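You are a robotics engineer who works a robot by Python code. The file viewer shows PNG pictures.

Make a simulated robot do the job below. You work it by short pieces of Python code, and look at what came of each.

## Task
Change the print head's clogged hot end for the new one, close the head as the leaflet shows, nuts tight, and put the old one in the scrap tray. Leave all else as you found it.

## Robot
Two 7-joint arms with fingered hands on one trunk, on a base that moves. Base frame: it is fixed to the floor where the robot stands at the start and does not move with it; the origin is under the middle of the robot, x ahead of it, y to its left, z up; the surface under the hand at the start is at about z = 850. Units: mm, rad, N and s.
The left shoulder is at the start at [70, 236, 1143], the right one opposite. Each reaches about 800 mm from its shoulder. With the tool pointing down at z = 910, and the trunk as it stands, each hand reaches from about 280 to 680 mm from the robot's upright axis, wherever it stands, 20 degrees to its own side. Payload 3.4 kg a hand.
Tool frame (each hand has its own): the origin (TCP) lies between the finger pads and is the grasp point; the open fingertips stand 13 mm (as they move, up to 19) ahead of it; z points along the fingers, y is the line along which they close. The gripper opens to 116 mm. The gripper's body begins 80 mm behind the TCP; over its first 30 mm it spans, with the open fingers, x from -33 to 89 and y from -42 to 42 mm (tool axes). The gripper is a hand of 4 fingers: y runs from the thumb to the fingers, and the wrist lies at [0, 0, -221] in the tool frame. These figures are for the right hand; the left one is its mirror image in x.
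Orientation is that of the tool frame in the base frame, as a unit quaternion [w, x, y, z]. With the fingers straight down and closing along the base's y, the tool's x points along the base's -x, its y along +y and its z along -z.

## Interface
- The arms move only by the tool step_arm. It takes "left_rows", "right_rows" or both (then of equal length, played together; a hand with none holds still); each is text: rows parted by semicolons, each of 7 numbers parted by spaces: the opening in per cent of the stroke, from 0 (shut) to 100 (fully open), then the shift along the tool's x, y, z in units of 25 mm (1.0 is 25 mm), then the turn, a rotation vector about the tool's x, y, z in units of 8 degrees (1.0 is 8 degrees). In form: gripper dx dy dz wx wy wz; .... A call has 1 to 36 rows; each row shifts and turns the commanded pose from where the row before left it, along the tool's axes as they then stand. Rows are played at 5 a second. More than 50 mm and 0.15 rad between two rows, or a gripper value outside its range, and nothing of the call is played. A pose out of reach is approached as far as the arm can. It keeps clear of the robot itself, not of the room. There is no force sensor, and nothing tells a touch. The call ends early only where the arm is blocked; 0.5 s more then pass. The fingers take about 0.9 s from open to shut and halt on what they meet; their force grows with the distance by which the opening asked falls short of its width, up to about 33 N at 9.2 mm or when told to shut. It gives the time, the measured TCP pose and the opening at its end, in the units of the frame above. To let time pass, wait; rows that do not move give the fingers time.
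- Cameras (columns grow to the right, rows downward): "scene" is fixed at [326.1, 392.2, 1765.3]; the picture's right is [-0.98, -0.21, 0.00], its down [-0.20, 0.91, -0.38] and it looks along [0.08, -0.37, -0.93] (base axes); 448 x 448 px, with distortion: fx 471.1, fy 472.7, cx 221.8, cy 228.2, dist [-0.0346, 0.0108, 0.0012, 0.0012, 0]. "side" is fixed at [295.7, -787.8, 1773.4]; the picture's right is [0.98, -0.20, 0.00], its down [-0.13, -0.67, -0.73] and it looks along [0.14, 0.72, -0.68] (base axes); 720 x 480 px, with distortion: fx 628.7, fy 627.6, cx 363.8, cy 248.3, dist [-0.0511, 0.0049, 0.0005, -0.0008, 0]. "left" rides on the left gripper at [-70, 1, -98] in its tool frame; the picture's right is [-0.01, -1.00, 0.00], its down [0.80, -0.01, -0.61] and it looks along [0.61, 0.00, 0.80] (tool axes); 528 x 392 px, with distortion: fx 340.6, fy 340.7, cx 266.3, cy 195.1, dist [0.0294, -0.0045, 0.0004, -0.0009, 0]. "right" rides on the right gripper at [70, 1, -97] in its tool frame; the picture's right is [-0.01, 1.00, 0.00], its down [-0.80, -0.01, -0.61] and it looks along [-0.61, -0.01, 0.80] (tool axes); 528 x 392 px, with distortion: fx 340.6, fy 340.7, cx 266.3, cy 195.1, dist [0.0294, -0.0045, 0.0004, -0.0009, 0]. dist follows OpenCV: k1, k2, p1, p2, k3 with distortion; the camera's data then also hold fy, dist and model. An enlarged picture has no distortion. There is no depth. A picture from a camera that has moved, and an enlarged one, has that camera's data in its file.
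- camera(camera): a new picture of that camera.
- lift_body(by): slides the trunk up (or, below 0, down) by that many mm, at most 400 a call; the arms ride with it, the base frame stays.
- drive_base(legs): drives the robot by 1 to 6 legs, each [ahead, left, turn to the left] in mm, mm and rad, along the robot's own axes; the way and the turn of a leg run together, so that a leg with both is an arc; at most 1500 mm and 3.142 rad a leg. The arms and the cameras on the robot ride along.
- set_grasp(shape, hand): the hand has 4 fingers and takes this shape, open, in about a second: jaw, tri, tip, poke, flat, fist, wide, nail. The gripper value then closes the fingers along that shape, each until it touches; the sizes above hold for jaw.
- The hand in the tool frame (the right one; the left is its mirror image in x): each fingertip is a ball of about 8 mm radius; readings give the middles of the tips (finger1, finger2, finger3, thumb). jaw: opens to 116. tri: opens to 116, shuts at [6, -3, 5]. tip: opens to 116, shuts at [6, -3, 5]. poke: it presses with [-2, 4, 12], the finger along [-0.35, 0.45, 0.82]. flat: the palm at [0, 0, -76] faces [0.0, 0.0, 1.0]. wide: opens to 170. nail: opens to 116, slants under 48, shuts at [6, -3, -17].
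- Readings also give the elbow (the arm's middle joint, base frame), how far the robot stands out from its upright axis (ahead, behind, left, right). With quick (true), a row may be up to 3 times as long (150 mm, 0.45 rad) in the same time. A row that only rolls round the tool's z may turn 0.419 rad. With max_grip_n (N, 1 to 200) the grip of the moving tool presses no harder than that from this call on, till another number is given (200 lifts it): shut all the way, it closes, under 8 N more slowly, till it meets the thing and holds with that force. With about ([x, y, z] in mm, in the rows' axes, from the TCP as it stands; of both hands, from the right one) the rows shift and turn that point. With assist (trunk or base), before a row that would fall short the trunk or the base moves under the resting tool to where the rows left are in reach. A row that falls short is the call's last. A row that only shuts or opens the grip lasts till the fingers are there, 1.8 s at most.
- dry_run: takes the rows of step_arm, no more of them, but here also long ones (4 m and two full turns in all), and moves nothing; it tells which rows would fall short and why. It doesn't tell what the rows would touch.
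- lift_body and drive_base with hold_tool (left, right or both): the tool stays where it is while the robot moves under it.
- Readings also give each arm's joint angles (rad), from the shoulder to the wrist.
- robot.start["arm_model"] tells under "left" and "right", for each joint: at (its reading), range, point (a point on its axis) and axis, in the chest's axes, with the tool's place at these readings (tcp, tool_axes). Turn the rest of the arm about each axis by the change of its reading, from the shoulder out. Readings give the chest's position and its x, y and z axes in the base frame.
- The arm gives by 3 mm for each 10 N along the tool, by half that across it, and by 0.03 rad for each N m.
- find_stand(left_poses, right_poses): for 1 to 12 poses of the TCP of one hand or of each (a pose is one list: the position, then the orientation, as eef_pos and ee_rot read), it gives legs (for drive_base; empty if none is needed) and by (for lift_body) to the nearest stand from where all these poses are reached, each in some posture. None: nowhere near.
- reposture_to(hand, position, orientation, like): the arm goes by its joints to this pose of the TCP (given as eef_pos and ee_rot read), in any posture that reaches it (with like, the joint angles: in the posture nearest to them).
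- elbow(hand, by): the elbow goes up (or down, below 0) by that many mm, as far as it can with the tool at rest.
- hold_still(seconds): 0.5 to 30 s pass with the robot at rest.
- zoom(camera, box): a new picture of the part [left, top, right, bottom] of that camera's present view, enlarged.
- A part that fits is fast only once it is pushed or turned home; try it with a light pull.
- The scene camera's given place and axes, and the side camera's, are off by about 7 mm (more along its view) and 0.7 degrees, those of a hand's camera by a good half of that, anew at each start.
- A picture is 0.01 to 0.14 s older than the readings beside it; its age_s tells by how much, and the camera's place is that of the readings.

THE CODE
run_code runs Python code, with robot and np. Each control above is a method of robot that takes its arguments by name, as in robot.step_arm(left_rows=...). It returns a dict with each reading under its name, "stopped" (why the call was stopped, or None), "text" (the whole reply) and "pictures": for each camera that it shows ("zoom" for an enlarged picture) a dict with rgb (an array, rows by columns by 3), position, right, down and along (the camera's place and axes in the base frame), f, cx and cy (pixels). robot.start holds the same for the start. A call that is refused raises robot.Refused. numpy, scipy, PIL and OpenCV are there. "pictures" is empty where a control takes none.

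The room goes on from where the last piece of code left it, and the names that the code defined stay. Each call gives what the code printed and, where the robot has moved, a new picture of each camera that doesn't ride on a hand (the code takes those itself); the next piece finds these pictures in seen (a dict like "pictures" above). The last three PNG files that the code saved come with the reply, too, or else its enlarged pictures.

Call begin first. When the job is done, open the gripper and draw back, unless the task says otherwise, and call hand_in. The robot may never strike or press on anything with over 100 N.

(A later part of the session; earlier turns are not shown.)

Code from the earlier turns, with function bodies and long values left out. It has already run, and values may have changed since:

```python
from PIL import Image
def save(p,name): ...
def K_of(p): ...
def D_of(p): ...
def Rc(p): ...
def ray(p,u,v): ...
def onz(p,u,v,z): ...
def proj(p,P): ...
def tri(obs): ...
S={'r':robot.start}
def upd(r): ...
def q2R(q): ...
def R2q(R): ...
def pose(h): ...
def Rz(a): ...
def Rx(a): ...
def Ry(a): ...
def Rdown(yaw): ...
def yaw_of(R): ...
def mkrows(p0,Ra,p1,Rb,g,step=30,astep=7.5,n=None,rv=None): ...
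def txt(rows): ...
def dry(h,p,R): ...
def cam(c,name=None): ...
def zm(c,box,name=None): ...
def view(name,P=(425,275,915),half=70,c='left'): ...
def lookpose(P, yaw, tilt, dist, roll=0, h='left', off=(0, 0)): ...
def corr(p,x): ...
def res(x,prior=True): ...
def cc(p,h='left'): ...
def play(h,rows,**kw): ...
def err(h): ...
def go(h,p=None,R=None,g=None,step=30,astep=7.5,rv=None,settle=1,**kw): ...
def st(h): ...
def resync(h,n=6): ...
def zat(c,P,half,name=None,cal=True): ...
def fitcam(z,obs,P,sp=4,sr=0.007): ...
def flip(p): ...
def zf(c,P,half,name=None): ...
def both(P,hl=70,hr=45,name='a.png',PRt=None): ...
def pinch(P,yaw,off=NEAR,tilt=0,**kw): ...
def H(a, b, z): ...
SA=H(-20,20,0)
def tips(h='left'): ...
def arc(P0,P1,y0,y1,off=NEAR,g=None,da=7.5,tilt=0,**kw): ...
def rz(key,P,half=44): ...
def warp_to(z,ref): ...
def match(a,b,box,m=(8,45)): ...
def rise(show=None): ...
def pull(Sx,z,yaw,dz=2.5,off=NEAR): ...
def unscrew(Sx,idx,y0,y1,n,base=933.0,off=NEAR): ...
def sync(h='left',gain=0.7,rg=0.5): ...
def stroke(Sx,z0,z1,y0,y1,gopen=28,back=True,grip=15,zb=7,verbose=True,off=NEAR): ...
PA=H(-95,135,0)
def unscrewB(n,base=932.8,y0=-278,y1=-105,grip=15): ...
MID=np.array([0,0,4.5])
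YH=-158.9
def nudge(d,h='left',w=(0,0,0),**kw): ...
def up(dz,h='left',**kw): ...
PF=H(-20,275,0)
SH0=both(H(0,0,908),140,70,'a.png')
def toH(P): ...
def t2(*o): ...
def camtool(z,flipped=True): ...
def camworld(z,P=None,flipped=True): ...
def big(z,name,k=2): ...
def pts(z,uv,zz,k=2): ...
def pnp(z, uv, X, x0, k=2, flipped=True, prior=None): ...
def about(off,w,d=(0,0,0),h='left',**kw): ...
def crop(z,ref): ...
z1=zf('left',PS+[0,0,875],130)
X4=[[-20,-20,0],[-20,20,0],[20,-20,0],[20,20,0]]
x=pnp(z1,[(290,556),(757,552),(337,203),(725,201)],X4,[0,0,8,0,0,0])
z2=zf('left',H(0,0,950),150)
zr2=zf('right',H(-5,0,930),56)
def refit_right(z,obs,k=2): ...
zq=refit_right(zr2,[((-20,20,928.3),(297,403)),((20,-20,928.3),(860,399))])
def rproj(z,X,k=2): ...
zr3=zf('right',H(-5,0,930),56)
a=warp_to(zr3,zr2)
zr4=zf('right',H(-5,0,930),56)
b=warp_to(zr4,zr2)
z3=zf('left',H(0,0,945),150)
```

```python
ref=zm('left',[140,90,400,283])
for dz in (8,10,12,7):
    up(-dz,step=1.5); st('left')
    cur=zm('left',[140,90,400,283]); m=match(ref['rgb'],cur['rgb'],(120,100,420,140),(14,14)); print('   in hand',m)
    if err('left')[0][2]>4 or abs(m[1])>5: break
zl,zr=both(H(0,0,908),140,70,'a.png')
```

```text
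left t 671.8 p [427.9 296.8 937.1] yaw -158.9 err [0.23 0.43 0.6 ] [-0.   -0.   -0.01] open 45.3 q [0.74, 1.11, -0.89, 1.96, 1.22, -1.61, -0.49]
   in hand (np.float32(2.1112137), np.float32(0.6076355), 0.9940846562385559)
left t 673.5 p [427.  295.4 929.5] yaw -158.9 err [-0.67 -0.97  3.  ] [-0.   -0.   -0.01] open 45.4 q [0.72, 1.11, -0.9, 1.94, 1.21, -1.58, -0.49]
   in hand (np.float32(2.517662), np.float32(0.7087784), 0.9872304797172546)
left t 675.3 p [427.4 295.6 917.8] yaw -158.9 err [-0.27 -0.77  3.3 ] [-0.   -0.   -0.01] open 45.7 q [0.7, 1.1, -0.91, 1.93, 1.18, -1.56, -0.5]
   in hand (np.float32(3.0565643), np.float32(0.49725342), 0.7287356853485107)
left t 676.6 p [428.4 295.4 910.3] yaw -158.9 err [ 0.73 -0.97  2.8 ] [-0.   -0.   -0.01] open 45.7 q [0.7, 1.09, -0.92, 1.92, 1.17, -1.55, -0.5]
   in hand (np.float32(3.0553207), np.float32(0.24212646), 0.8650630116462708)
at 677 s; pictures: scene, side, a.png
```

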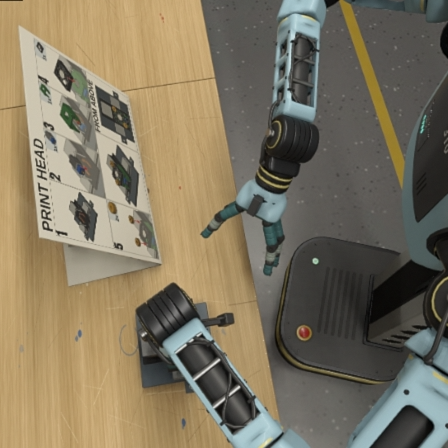

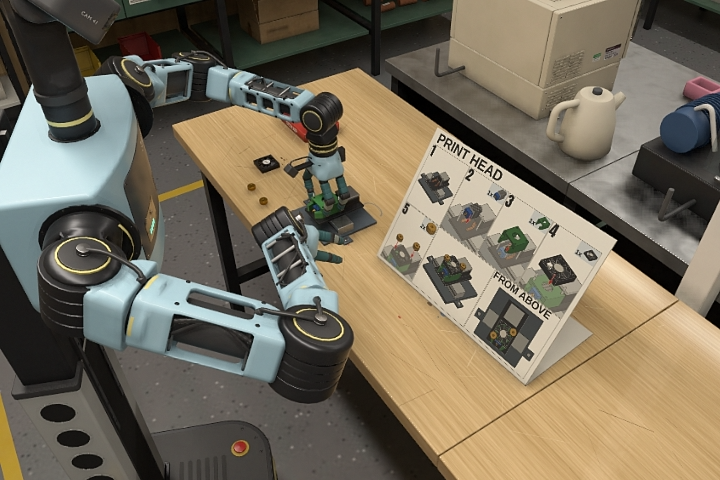

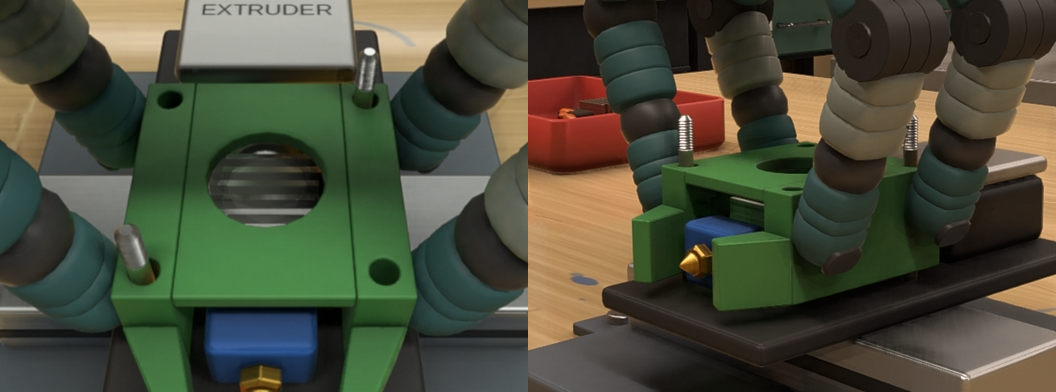

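```python
up(-5,step=1); st('left')
play('left',[[g,0,0,0,0,0,0] for g in (40,46,52,58,58)])
up(45,step=8); sync()
zr=zf('right',H(0,0,908),70)
Image.fromarray(np.hstack([SH0[1]['rgb'],warp_to(zr,SH0[1])])).save('b.png')
pinch(H(0,0,970),YH,off=MID); pinch(PF+[0,0,970],YH,off=MID); sync(); pinch(PF+[0,0,895],YH,off=MID); sync(gain=0.6); pinch(PF+[0,0,872],YH,off=MID,step=8); sync(gain=0.4); st('left')
z1=zf('left',PF+[0,0,862],130); big(z1,'a.png')
```

```text
left t 677.9 p [428.2 296.6 906.3] yaw -158.9 err [0.53 0.23 3.8 ] [ 0.02 -0.11 -0.01] open 45.7 q [0.69, 1.09, -0.92, 1.91, 1.17, -1.54, -0.5]
left t 687.2 p [310.2 544.7 876. ] yaw -158.9 err [-0.15  0.05 -0.3 ] [-0. -0. -0.] open 65.1 q [0.52, 1.78, -1.15, 1.75, 1.67, -0.93, -1.22]
at 687 s; pictures: scene, side, b.png, a.png
```

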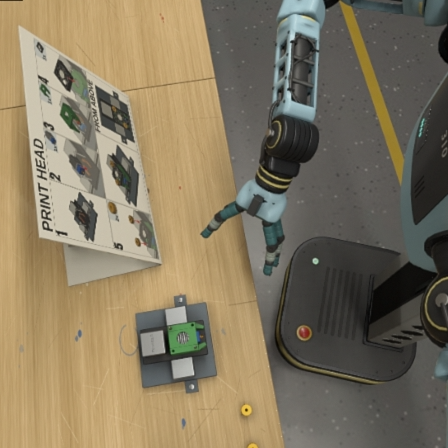

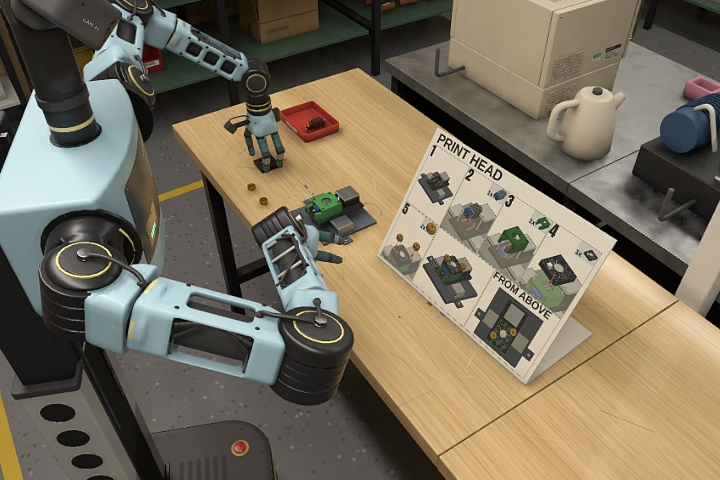

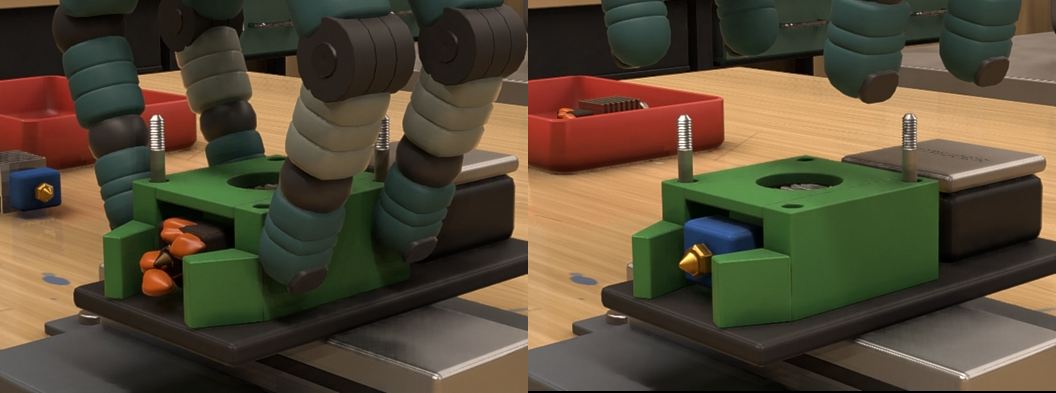

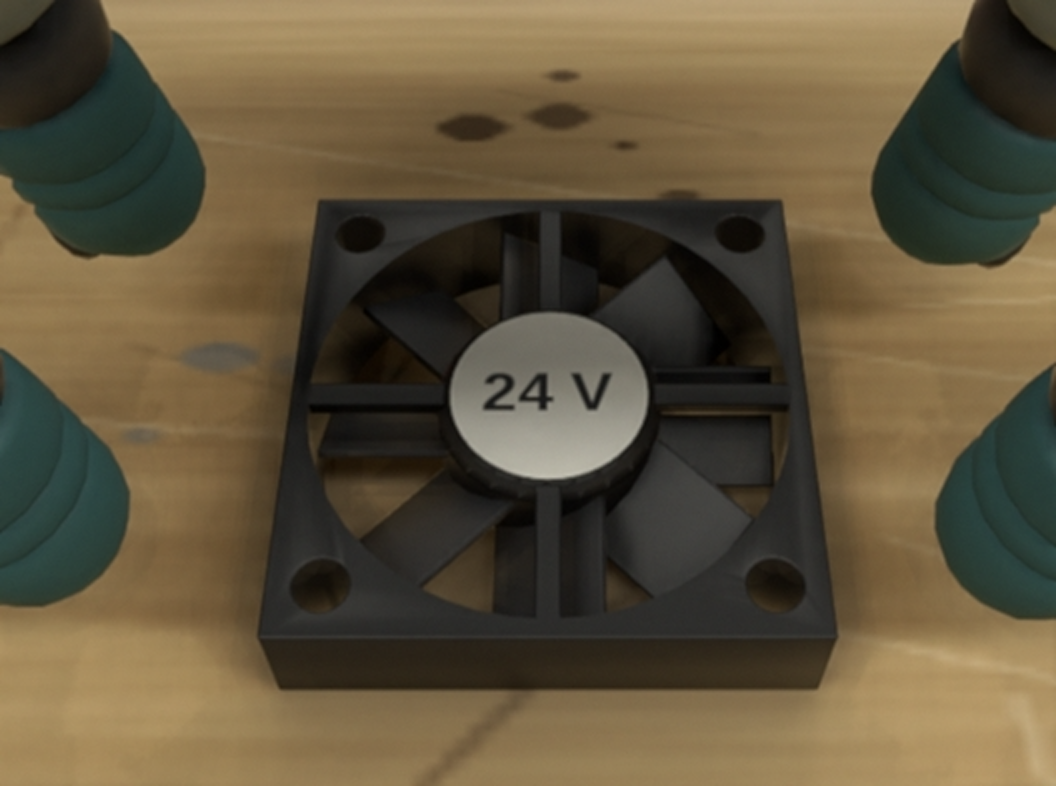

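```python
x=pnp(z1,[(320,585),(776,585),(360,234),(740,233)],X4,[0,0,8,0,0,0])
about([0,0,0],[0,0,x[5]],[x[0],x[1],0]); 
nudge([0,0,x[2]-2.0],step=4); st('left')
play('left',[[0,0,0,0,0,0,0]]*4,max_grip_n=10); upd(robot.hold_still(seconds=1.5)); st('left'); print(S['r']['left_fingertips'])
up(10,step=2); up(95,step=15)
pinch(H(0,0,965),YH,off=MID); sync(); pinch(H(0,0,950),YH,off=MID,step=6); sync(gain=0.5);  pinch(H(0,0,942),YH,off=MID,step=4); st('left')
z2=zf('left',H(0,0,935),150); big(z2,'a.png')
zr2=zf('right',H(-5,0,925),56); big(zr2,'b.png')
```

```text
pnp [-0.22  1.41 12.82 -0.36  0.36 -0.07] res [-0.   0.1 -0.1 -0.1 -0.  -0.1  0.1  0.1]
left t 688.7 p [311.3 545.  865. ] yaw -158.9 err [ 0.65  1.75 -0.48] [-0.   -0.   -0.08] open 65.1 q [0.51, 1.76, -1.16, 1.73, 1.65, -0.91, -1.22]
left t 692.2 p [311.4 544.8 864.9] yaw -158.9 err [ 0.75  1.55 -0.58] [-0.   -0.   -0.08] open 45.2 q [0.51, 1.76, -1.16, 1.73, 1.65, -0.91, -1.22]
[[-18.4, 31.1, 4.9], [18.6, 30.3, 4.5], [18.5, -29.4, 4.6], [-18.3, -30.1, 3.3]]
left t 700.0 p [429.  295.4 945.9] yaw -158.9 err [ 0.9   0.15 -0.6 ] [-0.   -0.   -0.01] open 45.3 q [0.72, 1.1, -0.82, 1.97, 1.23, -1.66, -0.49]
at 700 s; pictures: scene, side, a.png, b.png
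```

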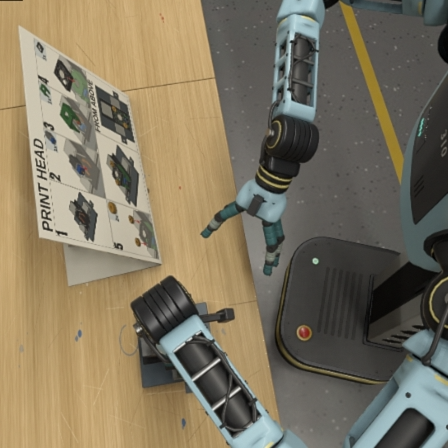

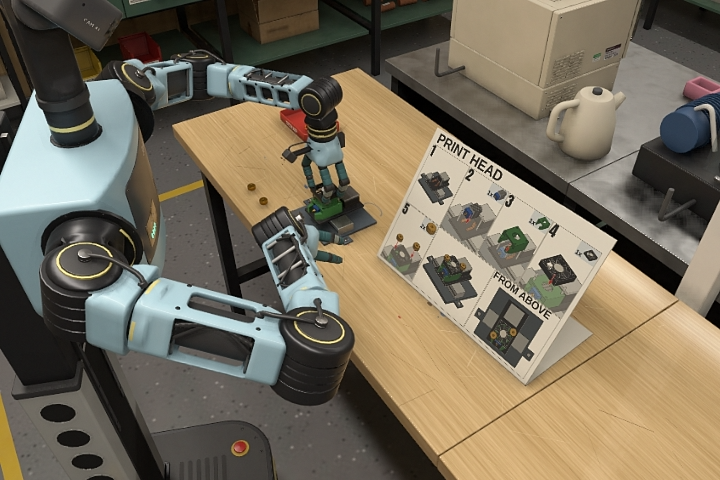

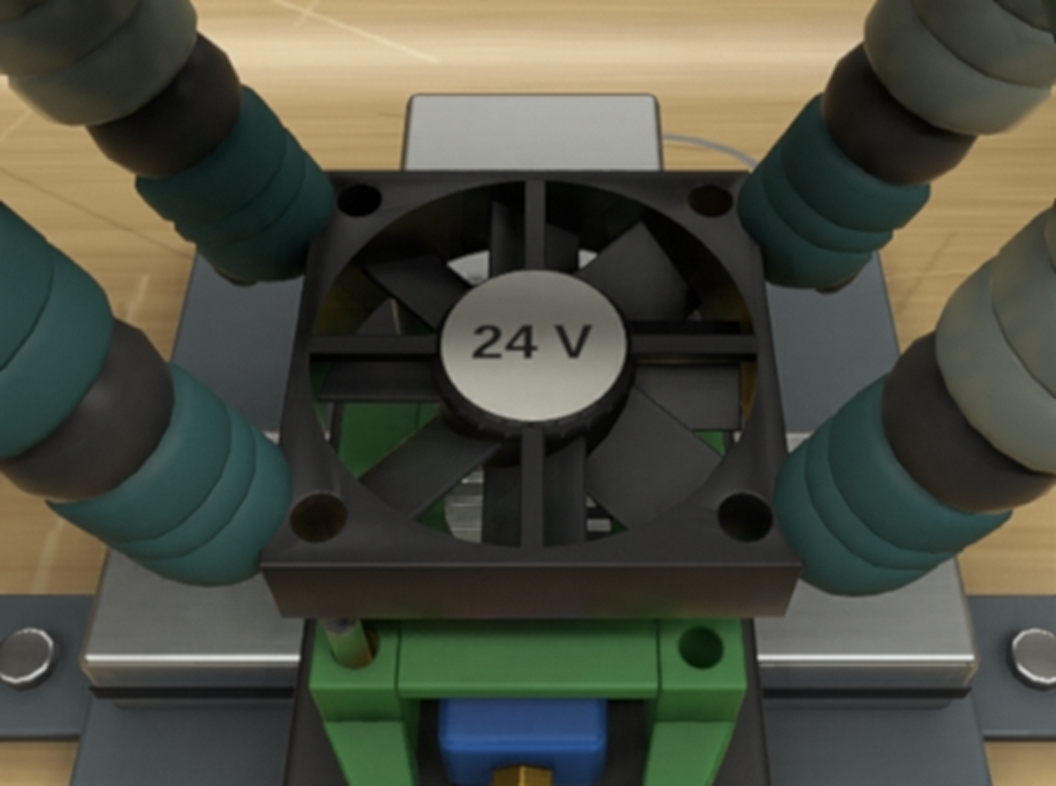

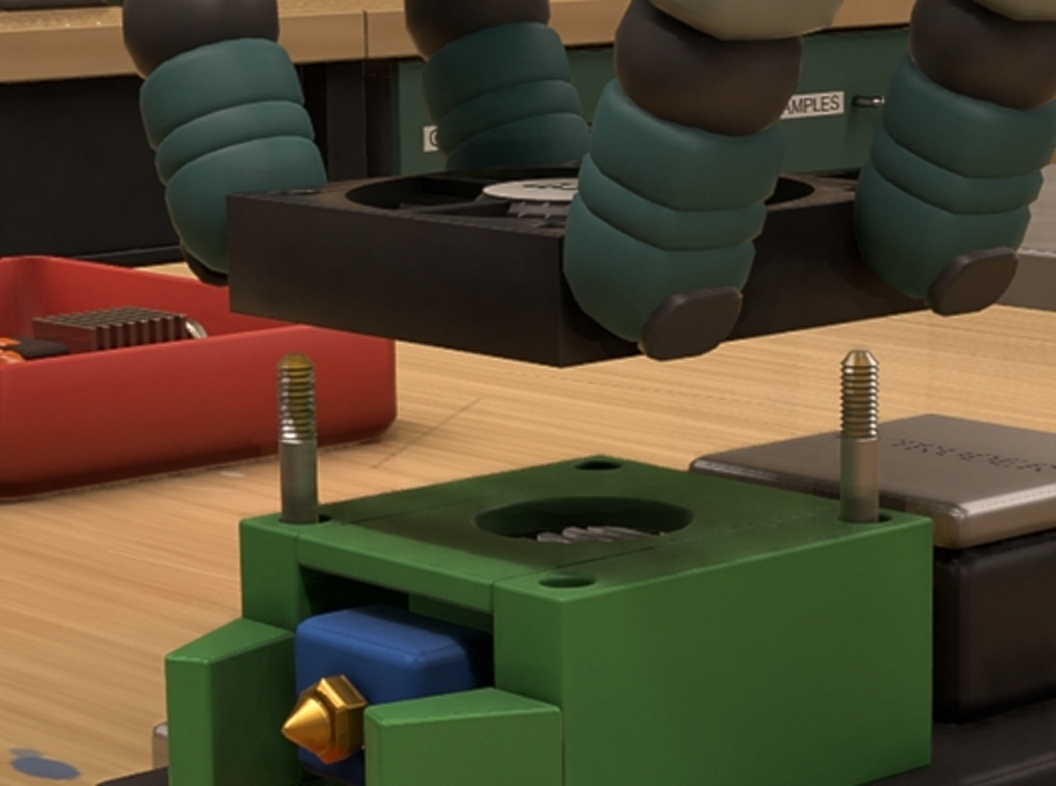

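```python
xf=pnp(z2,[(318,517),(745,517),(359,200),(711,200)],X4,[0,0,2,0,0,0])
xscr=pnp(z2,[(26,656),(1040,657)],[[0,-82,69],[0,82,69]],[0,0,18,0,0,0],prior=[5,5,2,.15,.15,1])
xsh=pnp(z2,[(356,649),(701,648),(311,686),(746,685)],[[-20,-20,0],[-20,20,0],[-25,-25,0],[-25,25,0]],[0,0,35,0,0,0],prior=[5,5,2,.15,.15,1])
zq=refit_right(zr2,[((-20,20,928.3),(296,355)),((20,-20,928.3),(860,351))])
print(rproj(zq,[(-25,-25,932),(-25,25,932),(-25,25,944),(-20,20,928.3),(20,-20,928.3),(-25,25,911),(-25,-25,911),(25,-25,911)]).round(0).tolist(), 'obs',[(560,367),(229,313),(227,196),(296,355),(860,351),(239,520),(561,600),(932,519)])
```

```text
pnp [-0.62  0.48  1.52 -0.15  0.57 -0.12] res [-0.   0.   0.  -0.   0.1 -0.  -0.1  0. ]
pnp [ 0.47 -0.24 19.96 -0.    0.   -0.08] res [-0.1 -0.   0.1 -0. ]
pnp [ 0.82 -0.26 36.18 -0.   -0.01 -0.28] res [ 0.9 -1.3 -0.7 -1.2 -0.6  1.3  0.3  1.2]
fit [-0.56 -0.   -1.19] [ 0.02 -0.09  0.2 ] [-1.4 -1.8  1.2  1.8]
[[548.0, 372.0], [222.0, 314.0], [219.0, 194.0], [293.0, 351.0], [862.0, 355.0], [227.0, 521.0], [550.0, 604.0], [932.0, 527.0]] obs [(560, 367), (229, 313), (227, 196), (296, 355), (860, 351), (239, 520), (561, 600), (932, 519)]
at 700 s; pictures: none, as the robot has not moved
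```

```python
nudge([0.4,-0.7,1]); st('left')
ref=zm('left',[140,90,400,283])
for dz in (6,7,6):
    up(-dz,step=1); st('left')
    cur=zm('left',[140,90,400,283]); m=match(ref['rgb'],cur['rgb'],(220,160,320,240),(14,14)); print('   in hand',m)
    if err('left')[0][2]>3.5 or abs(m[1])>5: break
zl,zr=both(H(0,0,923),130,70,'a.png')
```

```text
left t 700.5 p [428.6 295.9 944.6] yaw -158.9 err [ 0.38 -0.15 -0.9 ] [-0.   -0.   -0.01] open 45.3 q [0.72, 1.1, -0.82, 1.97, 1.23, -1.66, -0.49]
left t 702.0 p [428.5 296.8 940.7] yaw -158.9 err [0.28 0.75 1.2 ] [-0.   -0.   -0.01] open 45.0 q [0.73, 1.11, -0.86, 1.96, 1.23, -1.64, -0.49]
   in hand (np.float32(0.09449768), np.float32(0.027542114), 0.959645688533783)
left t 703.6 p [427.4 297.1 932.9] yaw -158.9 err [-0.82  1.05  0.4 ] [-0.   -0.   -0.01] open 45.0 q [0.72, 1.1, -0.86, 1.95, 1.22, -1.62, -0.5]
   in hand (np.float32(0.7247772), np.float32(0.46662903), 0.9342511892318726)
left t 705.1 p [428.9 296.7 931.7] yaw -158.9 err [0.68 0.65 5.2 ] [ 0.04 -0.23 -0.01] open 45.3 q [0.72, 1.1, -0.86, 1.95, 1.21, -1.62, -0.5]
   in hand (np.float32(2.259842), np.float32(3.6421356), 0.929241418838501)
at 705 s; pictures: scene, side, a.png
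```

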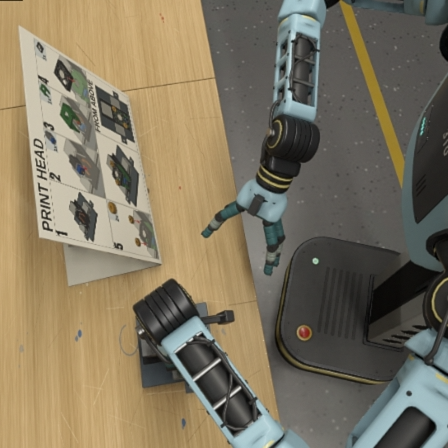

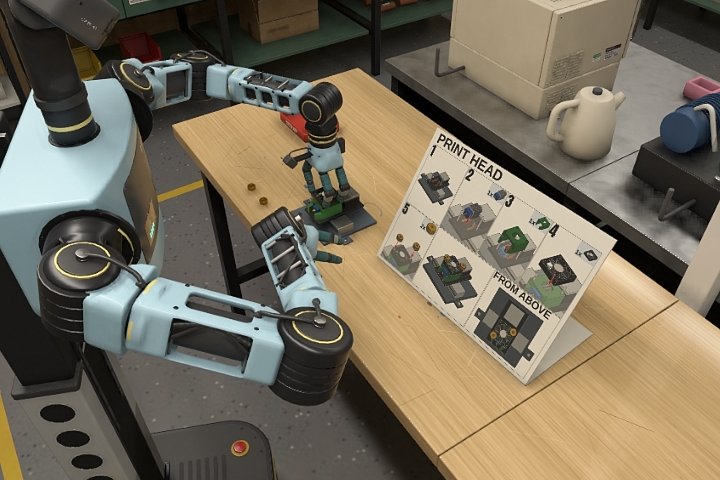

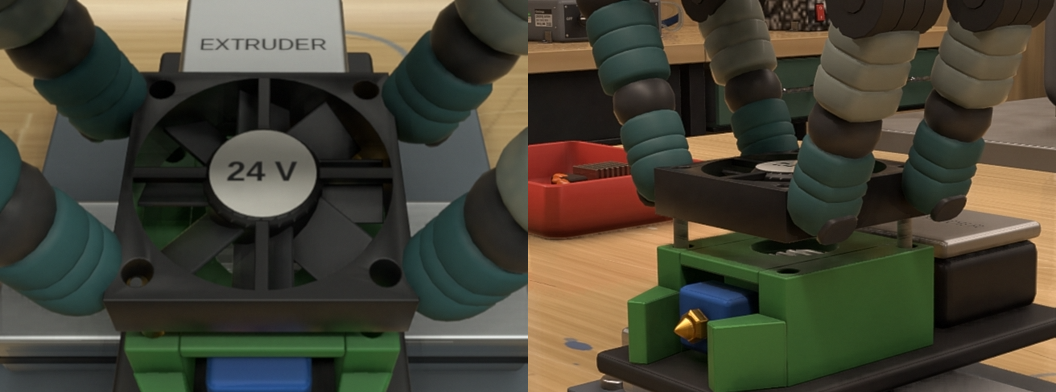

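```python
up(5,step=1.5); st('left')
z3=zf('left',H(0,0,928),110); big(z3,'a.png')
zr3=zf('right',H(-2,0,920),50); big(zr3,'b.png')
```

```text
left t 706.4 p [428.6 296.9 931.4] yaw -158.9 err [ 0.38  0.85 -0.1 ] [-0.   -0.   -0.01] open 45.3 q [0.72, 1.1, -0.86, 1.95, 1.21, -1.62, -0.5]
at 706 s; pictures: scene, side, a.png, b.png
```

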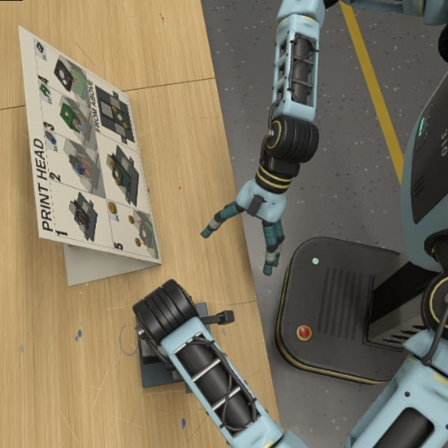

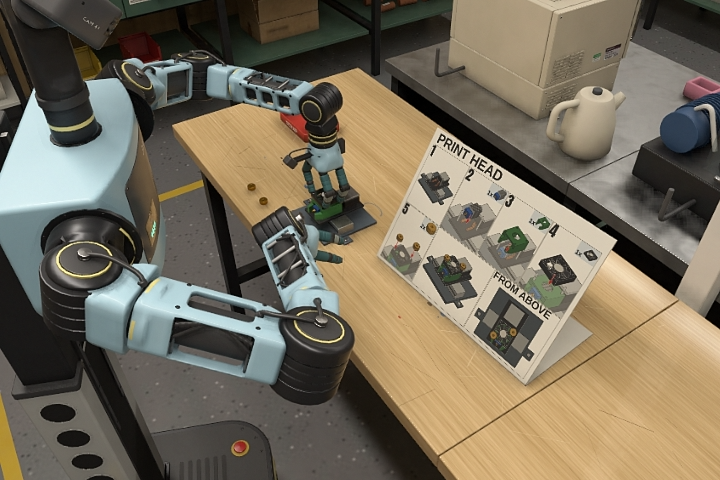

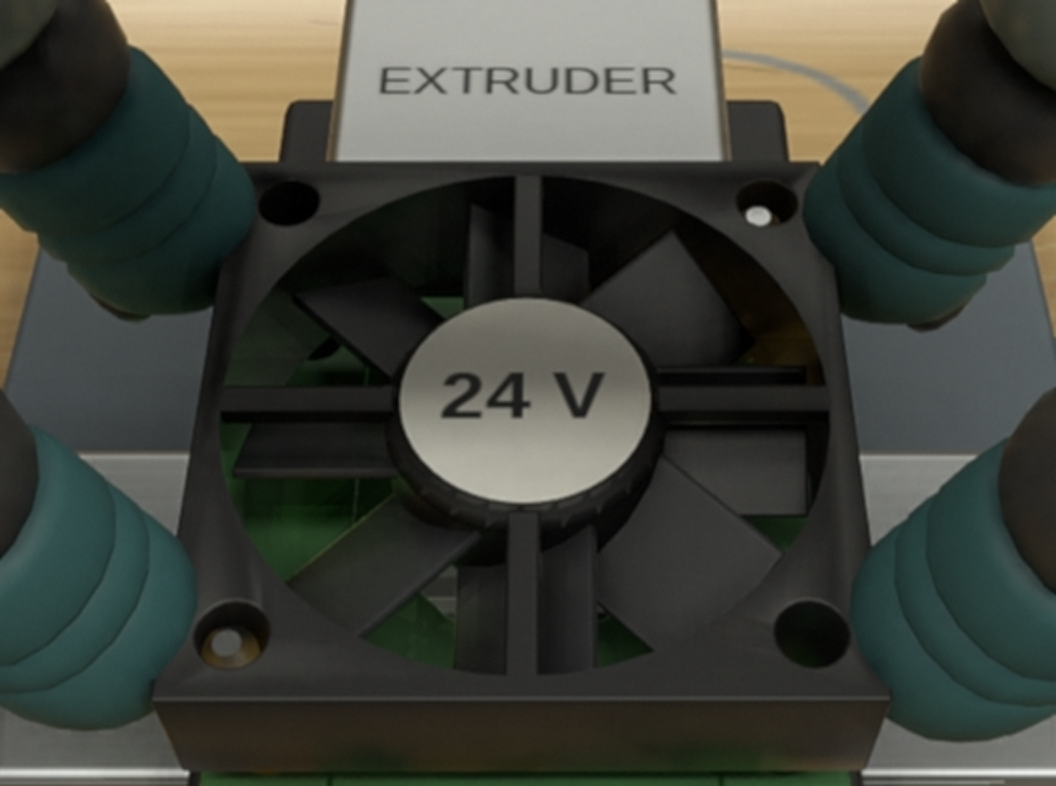

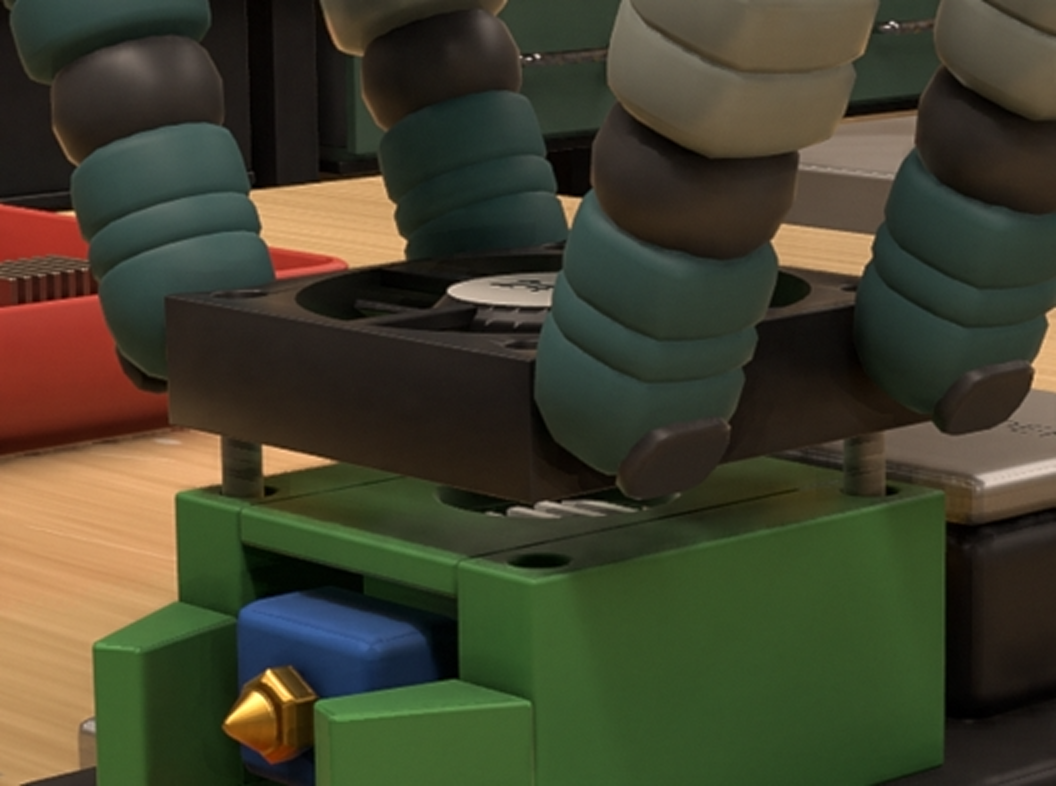

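```python
nudge([-0.7,-0.6,-0.5]); st('left')
z3=zf('left',H(0,0,928),110); big(z3,'b.png')
for dz in (3,3):
    up(-dz,step=0.75); st('left')
    if err('left')[0][2]>2.5: break
zl,zr=both(H(0,0,923),130,70,'a.png')
```

```text
left t 706.8 p [427.4 296.2 931. ] yaw -158.9 err [ 0.05 -0.15 -1.  ] [-0.   -0.   -0.01] open 45.3 q [0.71, 1.11, -0.86, 1.96, 1.22, -1.61, -0.5]
left t 708.1 p [428.1 297.9 928.2] yaw -158.9 err [ 0.75  1.55 -0.8 ] [-0.   -0.   -0.01] open 45.3 q [0.71, 1.11, -0.86, 1.95, 1.21, -1.61, -0.5]
left t 709.2 p [427.1 296.9 927.1] yaw -158.9 err [-0.25  0.55  1.1 ] [-0.   -0.   -0.01] open 45.5 q [0.7, 1.1, -0.87, 1.95, 1.2, -1.6, -0.5]
at 709 s; pictures: scene, side, b.png, a.png
```

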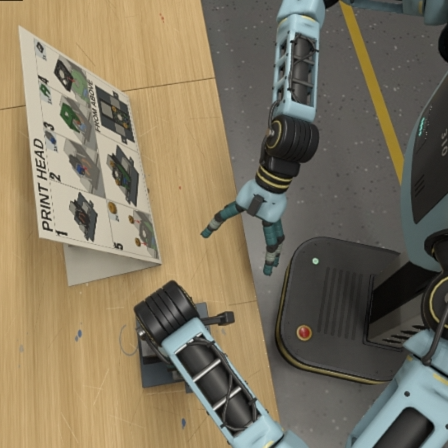

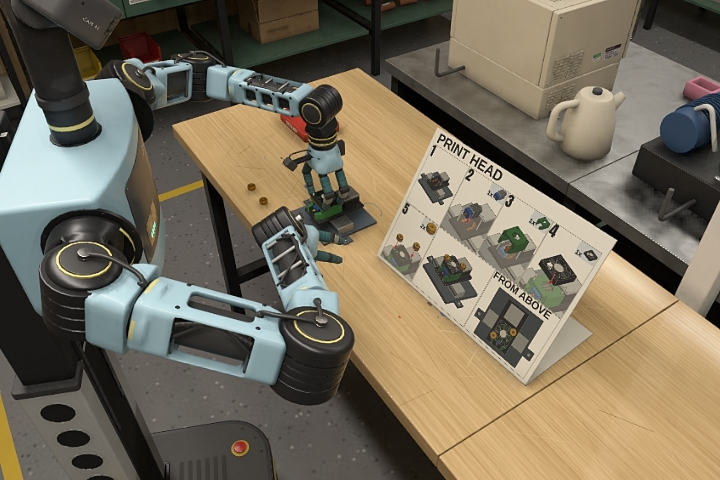

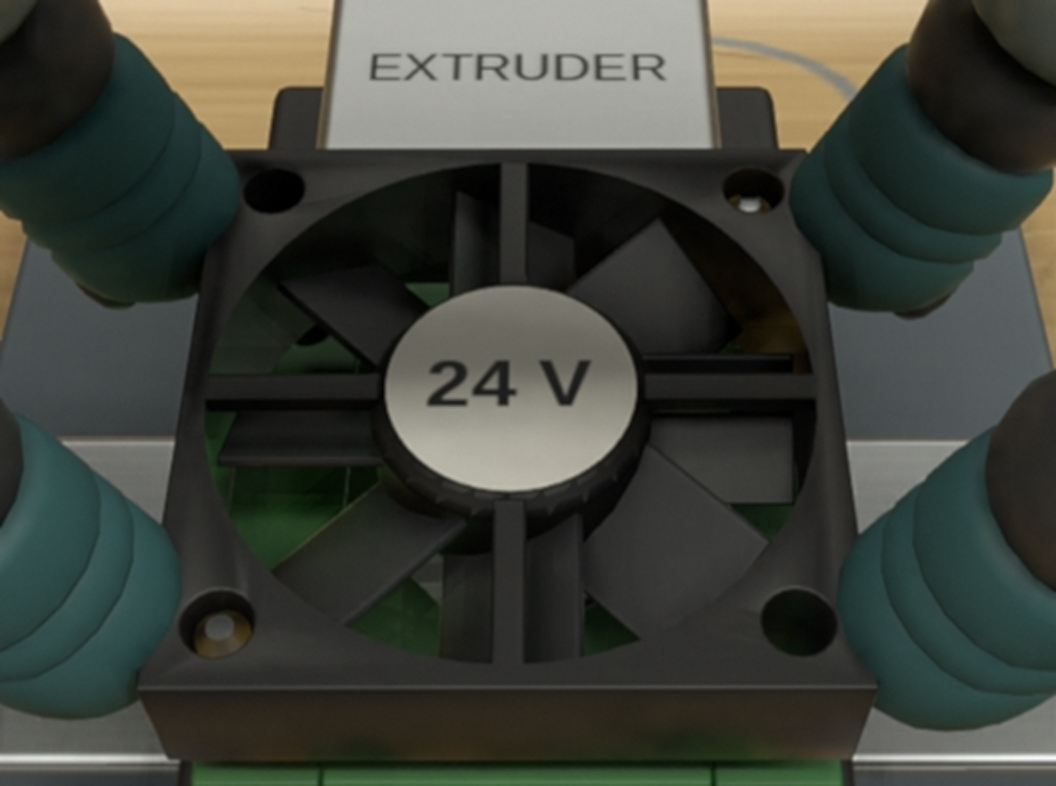

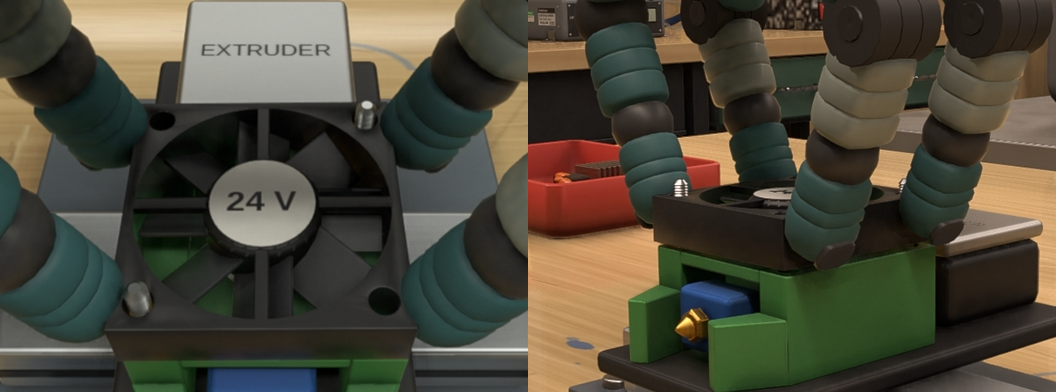

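```python
up(-1.8,step=0.6); st('left')
play('left',[[g,0,0,0,0,0,0] for g in (40,46,52,58,58)])
up(35,step=8); sync()
rise('b.png')
pinch(H(0,0,970),YH,off=MID,g=28); pinch(PA+[0,0,970],YH); sync(); pinch(PA+[0,0,890],YH); sync(gain=0.6); pinch(PA+[0,0,872],YH,step=6); sync(gain=0.4); st('left')
z1=zf('left',PA+[0,0,862],80); big(z1,'a.png')
```

```text
left t 710.1 p [427.5 296.8 924.7] yaw -158.9 err [0.15 0.45 0.5 ] [ 0.02 -0.11 -0.01] open 45.5 q [0.7, 1.1, -0.87, 1.95, 1.2, -1.6, -0.5]
rise A 0.68 (0.58) B 7.50 (0.43) fan shift 1.30 1.12 (0.90)
left t 718.5 p [309.  393.5 875. ] yaw -158.9 err [ 0.24 -0.2  -0.9 ] [-0.06 -0.01 -0.  ] open 32.1 q [0.44, 1.7, -1.02, 2.18, 1.32, -1.03, -0.61]
at 719 s; pictures: scene, side, b.png, a.png
```

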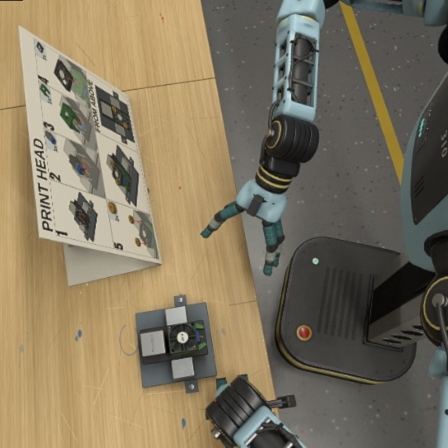

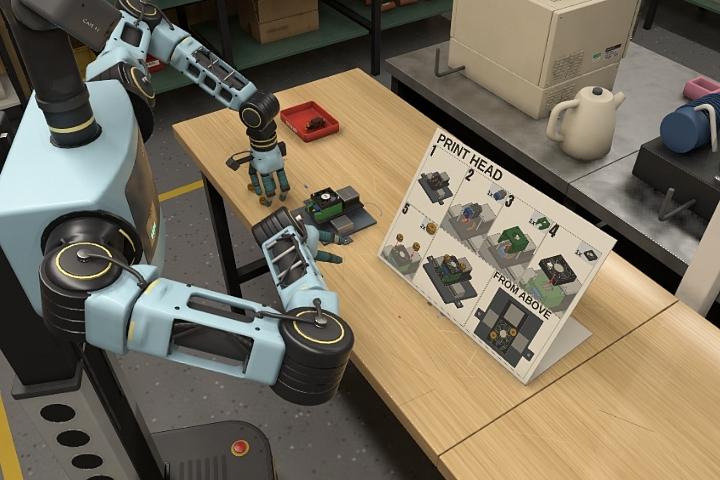

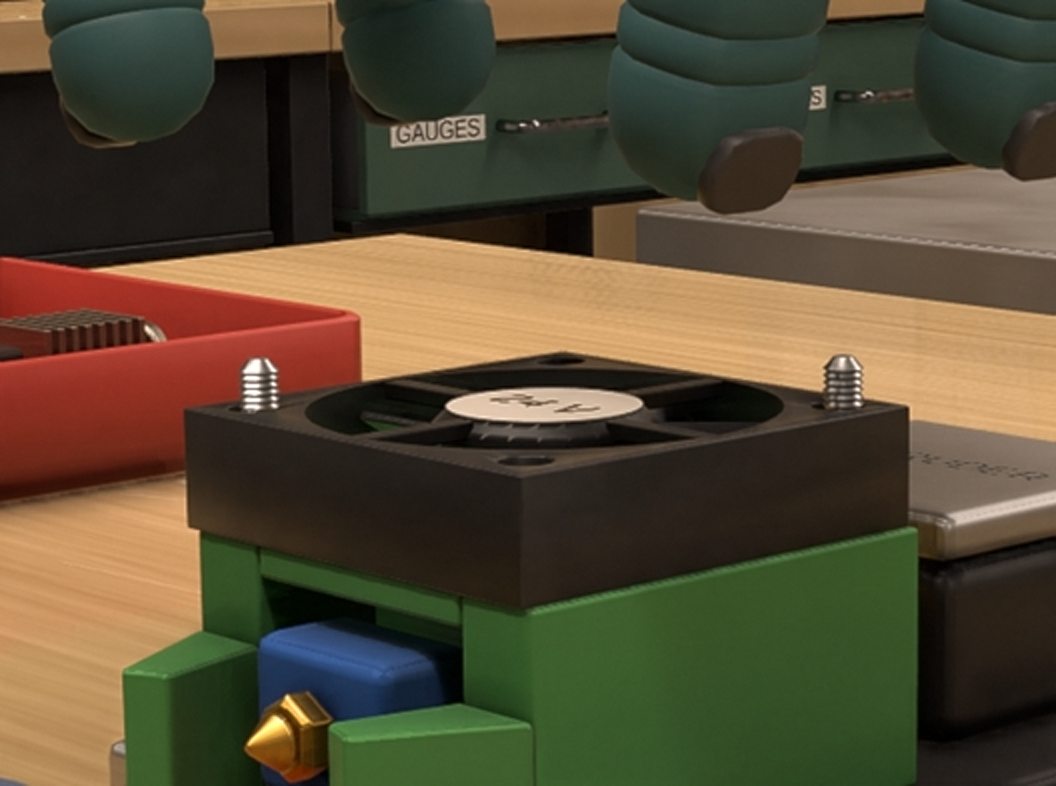

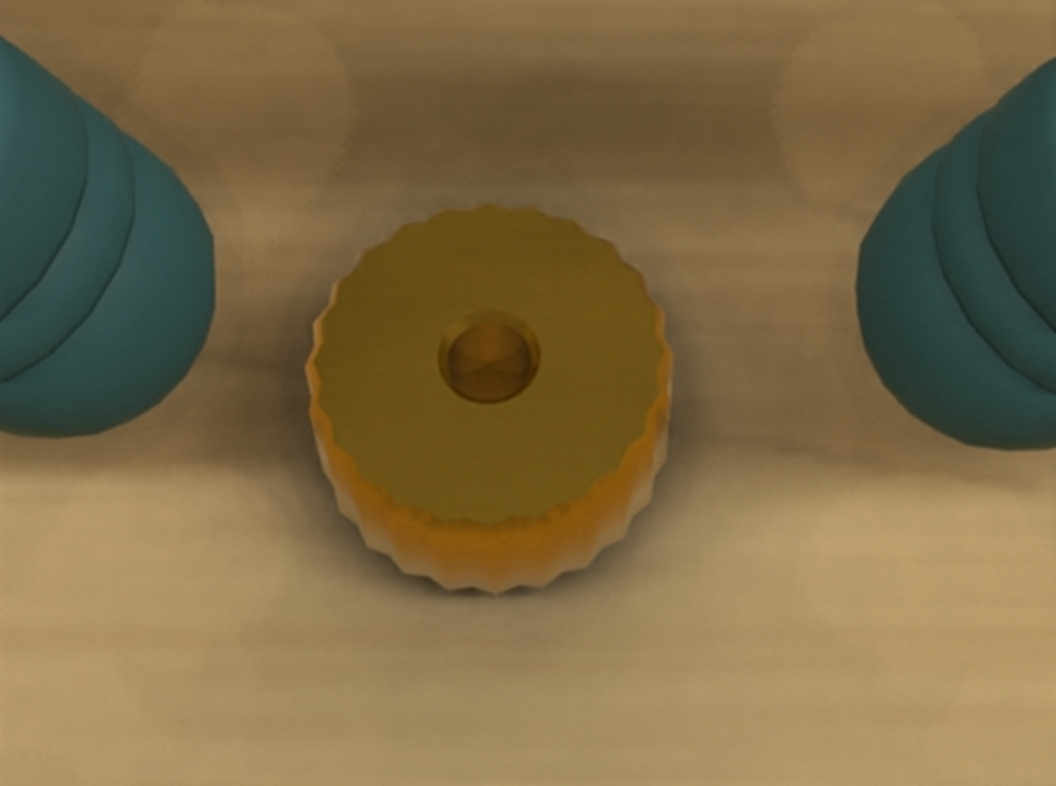

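```python
def tpt(z,u,v,zt,k=2): return onz(camtool(z),(u-(k-1)/2)/k,(v-(k-1)/2)/k,zt)
n=tpt(z1,490,357,12.6); print(n)
nudge([n[0]+19,n[1],6],step=5); nudge([0,0,5.3],step=3); st('left')
z1=zf('left',PA+[0,0,862],80); big(z1,'a.png'); print(proj(camtool(z1),[-19,0,1.3])*2+.5)
zr=zf('right',PA+[0,0,860],30,'b.png')
```

```text
[-18.17  -3.17  12.6 ]
left t 719.9 p [309.2 397.4 865.6] yaw -158.9 err [0.8  0.45 1.  ] [ 0.06  0.01 -0.  ] open 32.1 q [0.43, 1.69, -1.03, 2.16, 1.3, -1.01, -0.62]
[[492.36 355.51]]
at 720 s; pictures: scene, side, a.png, b.png
```

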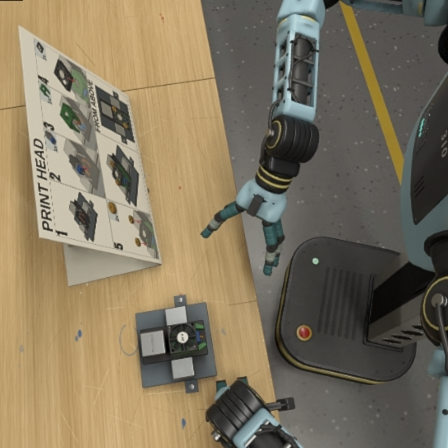

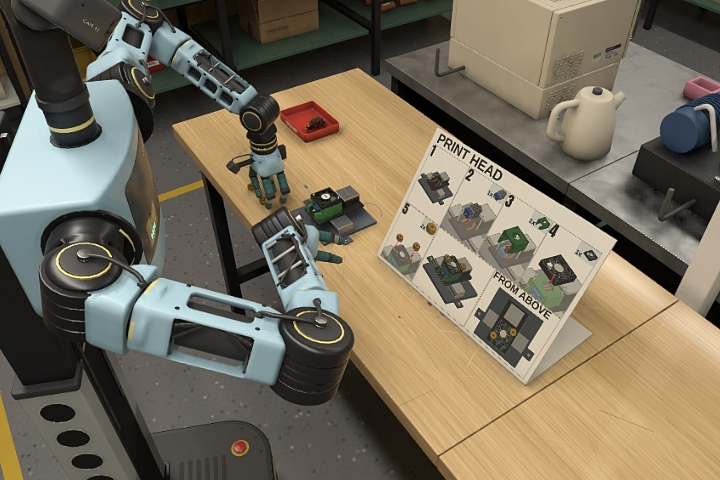

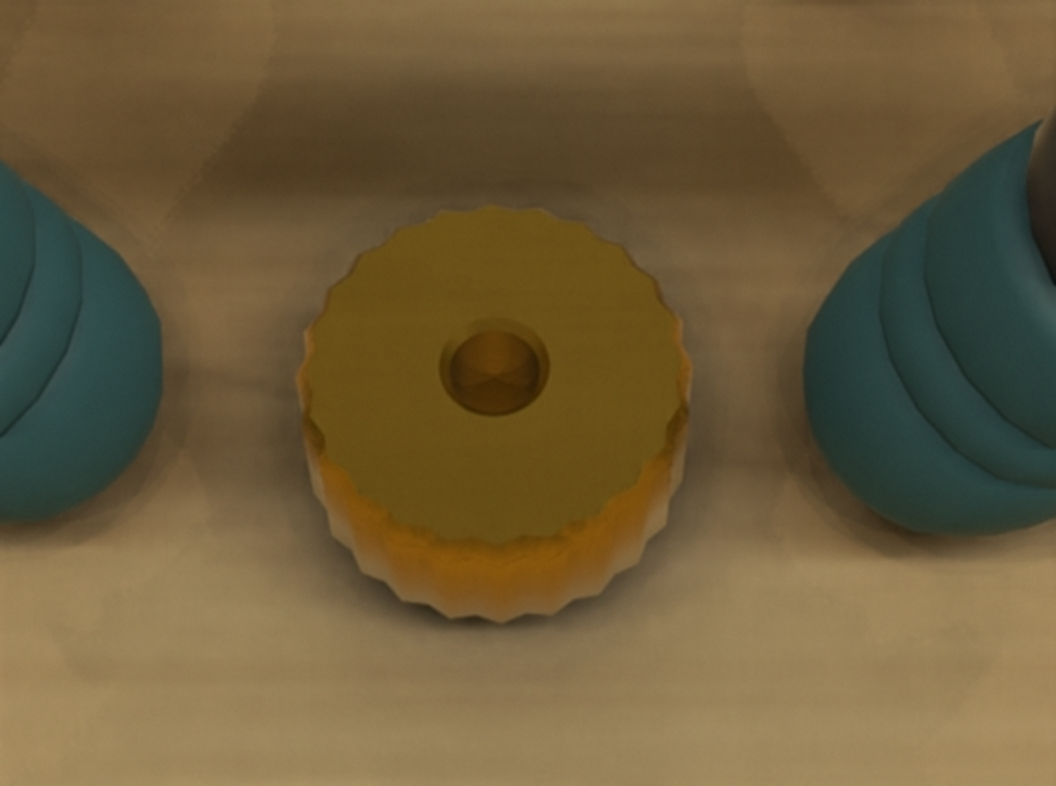

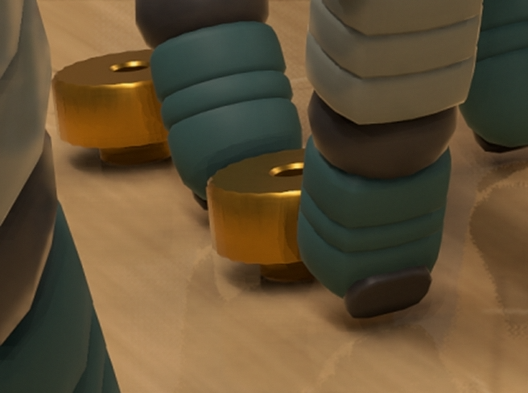

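```python
nudge([-0.3,0,0.5])
play('left',[[0,0,0,0,0,0,0]]*3,max_grip_n=12); upd(robot.hold_still(seconds=1.5)); st('left'); print(S['r']['left_fingertips'])
up(10,step=2); up(90,step=15)
pinch(SA+[0,0,960],-110); sync(); pinch(SA+[0,0,950],-110,step=5); sync(gain=0.5); pinch(SA+[0,0,944],-110,step=3); st('left')
z2=zf('left',SA+[0,0,937],80); big(z2,'a.png')
zr2=zf('right',SA+[0,0,934],44); big(zr2,'b.png')
```

```text
left t 723.7 p [307.8 396.4 864.4] yaw -158.9 err [-0.32 -0.44  0.3 ] [ 0.06  0.01 -0.  ] open 11.3 q [0.42, 1.69, -1.03, 2.16, 1.3, -1.01, -0.62]
[[-19.2, 14.4, 3.4], [19.4, 4.3, 3.9], [18.7, -6.0, 3.3], [-18.3, -14.7, 2.5]]
left t 730.7 p [409.9 324.  946.8] yaw -110.0 err [ 1.16 -0.56 -1.7 ] [0.09 0.07 0.05] open 10.7 q [0.65, 1.24, -0.78, 2.02, 1.29, -1.6, 0.32]
at 731 s; pictures: scene, side, a.png, b.png
```

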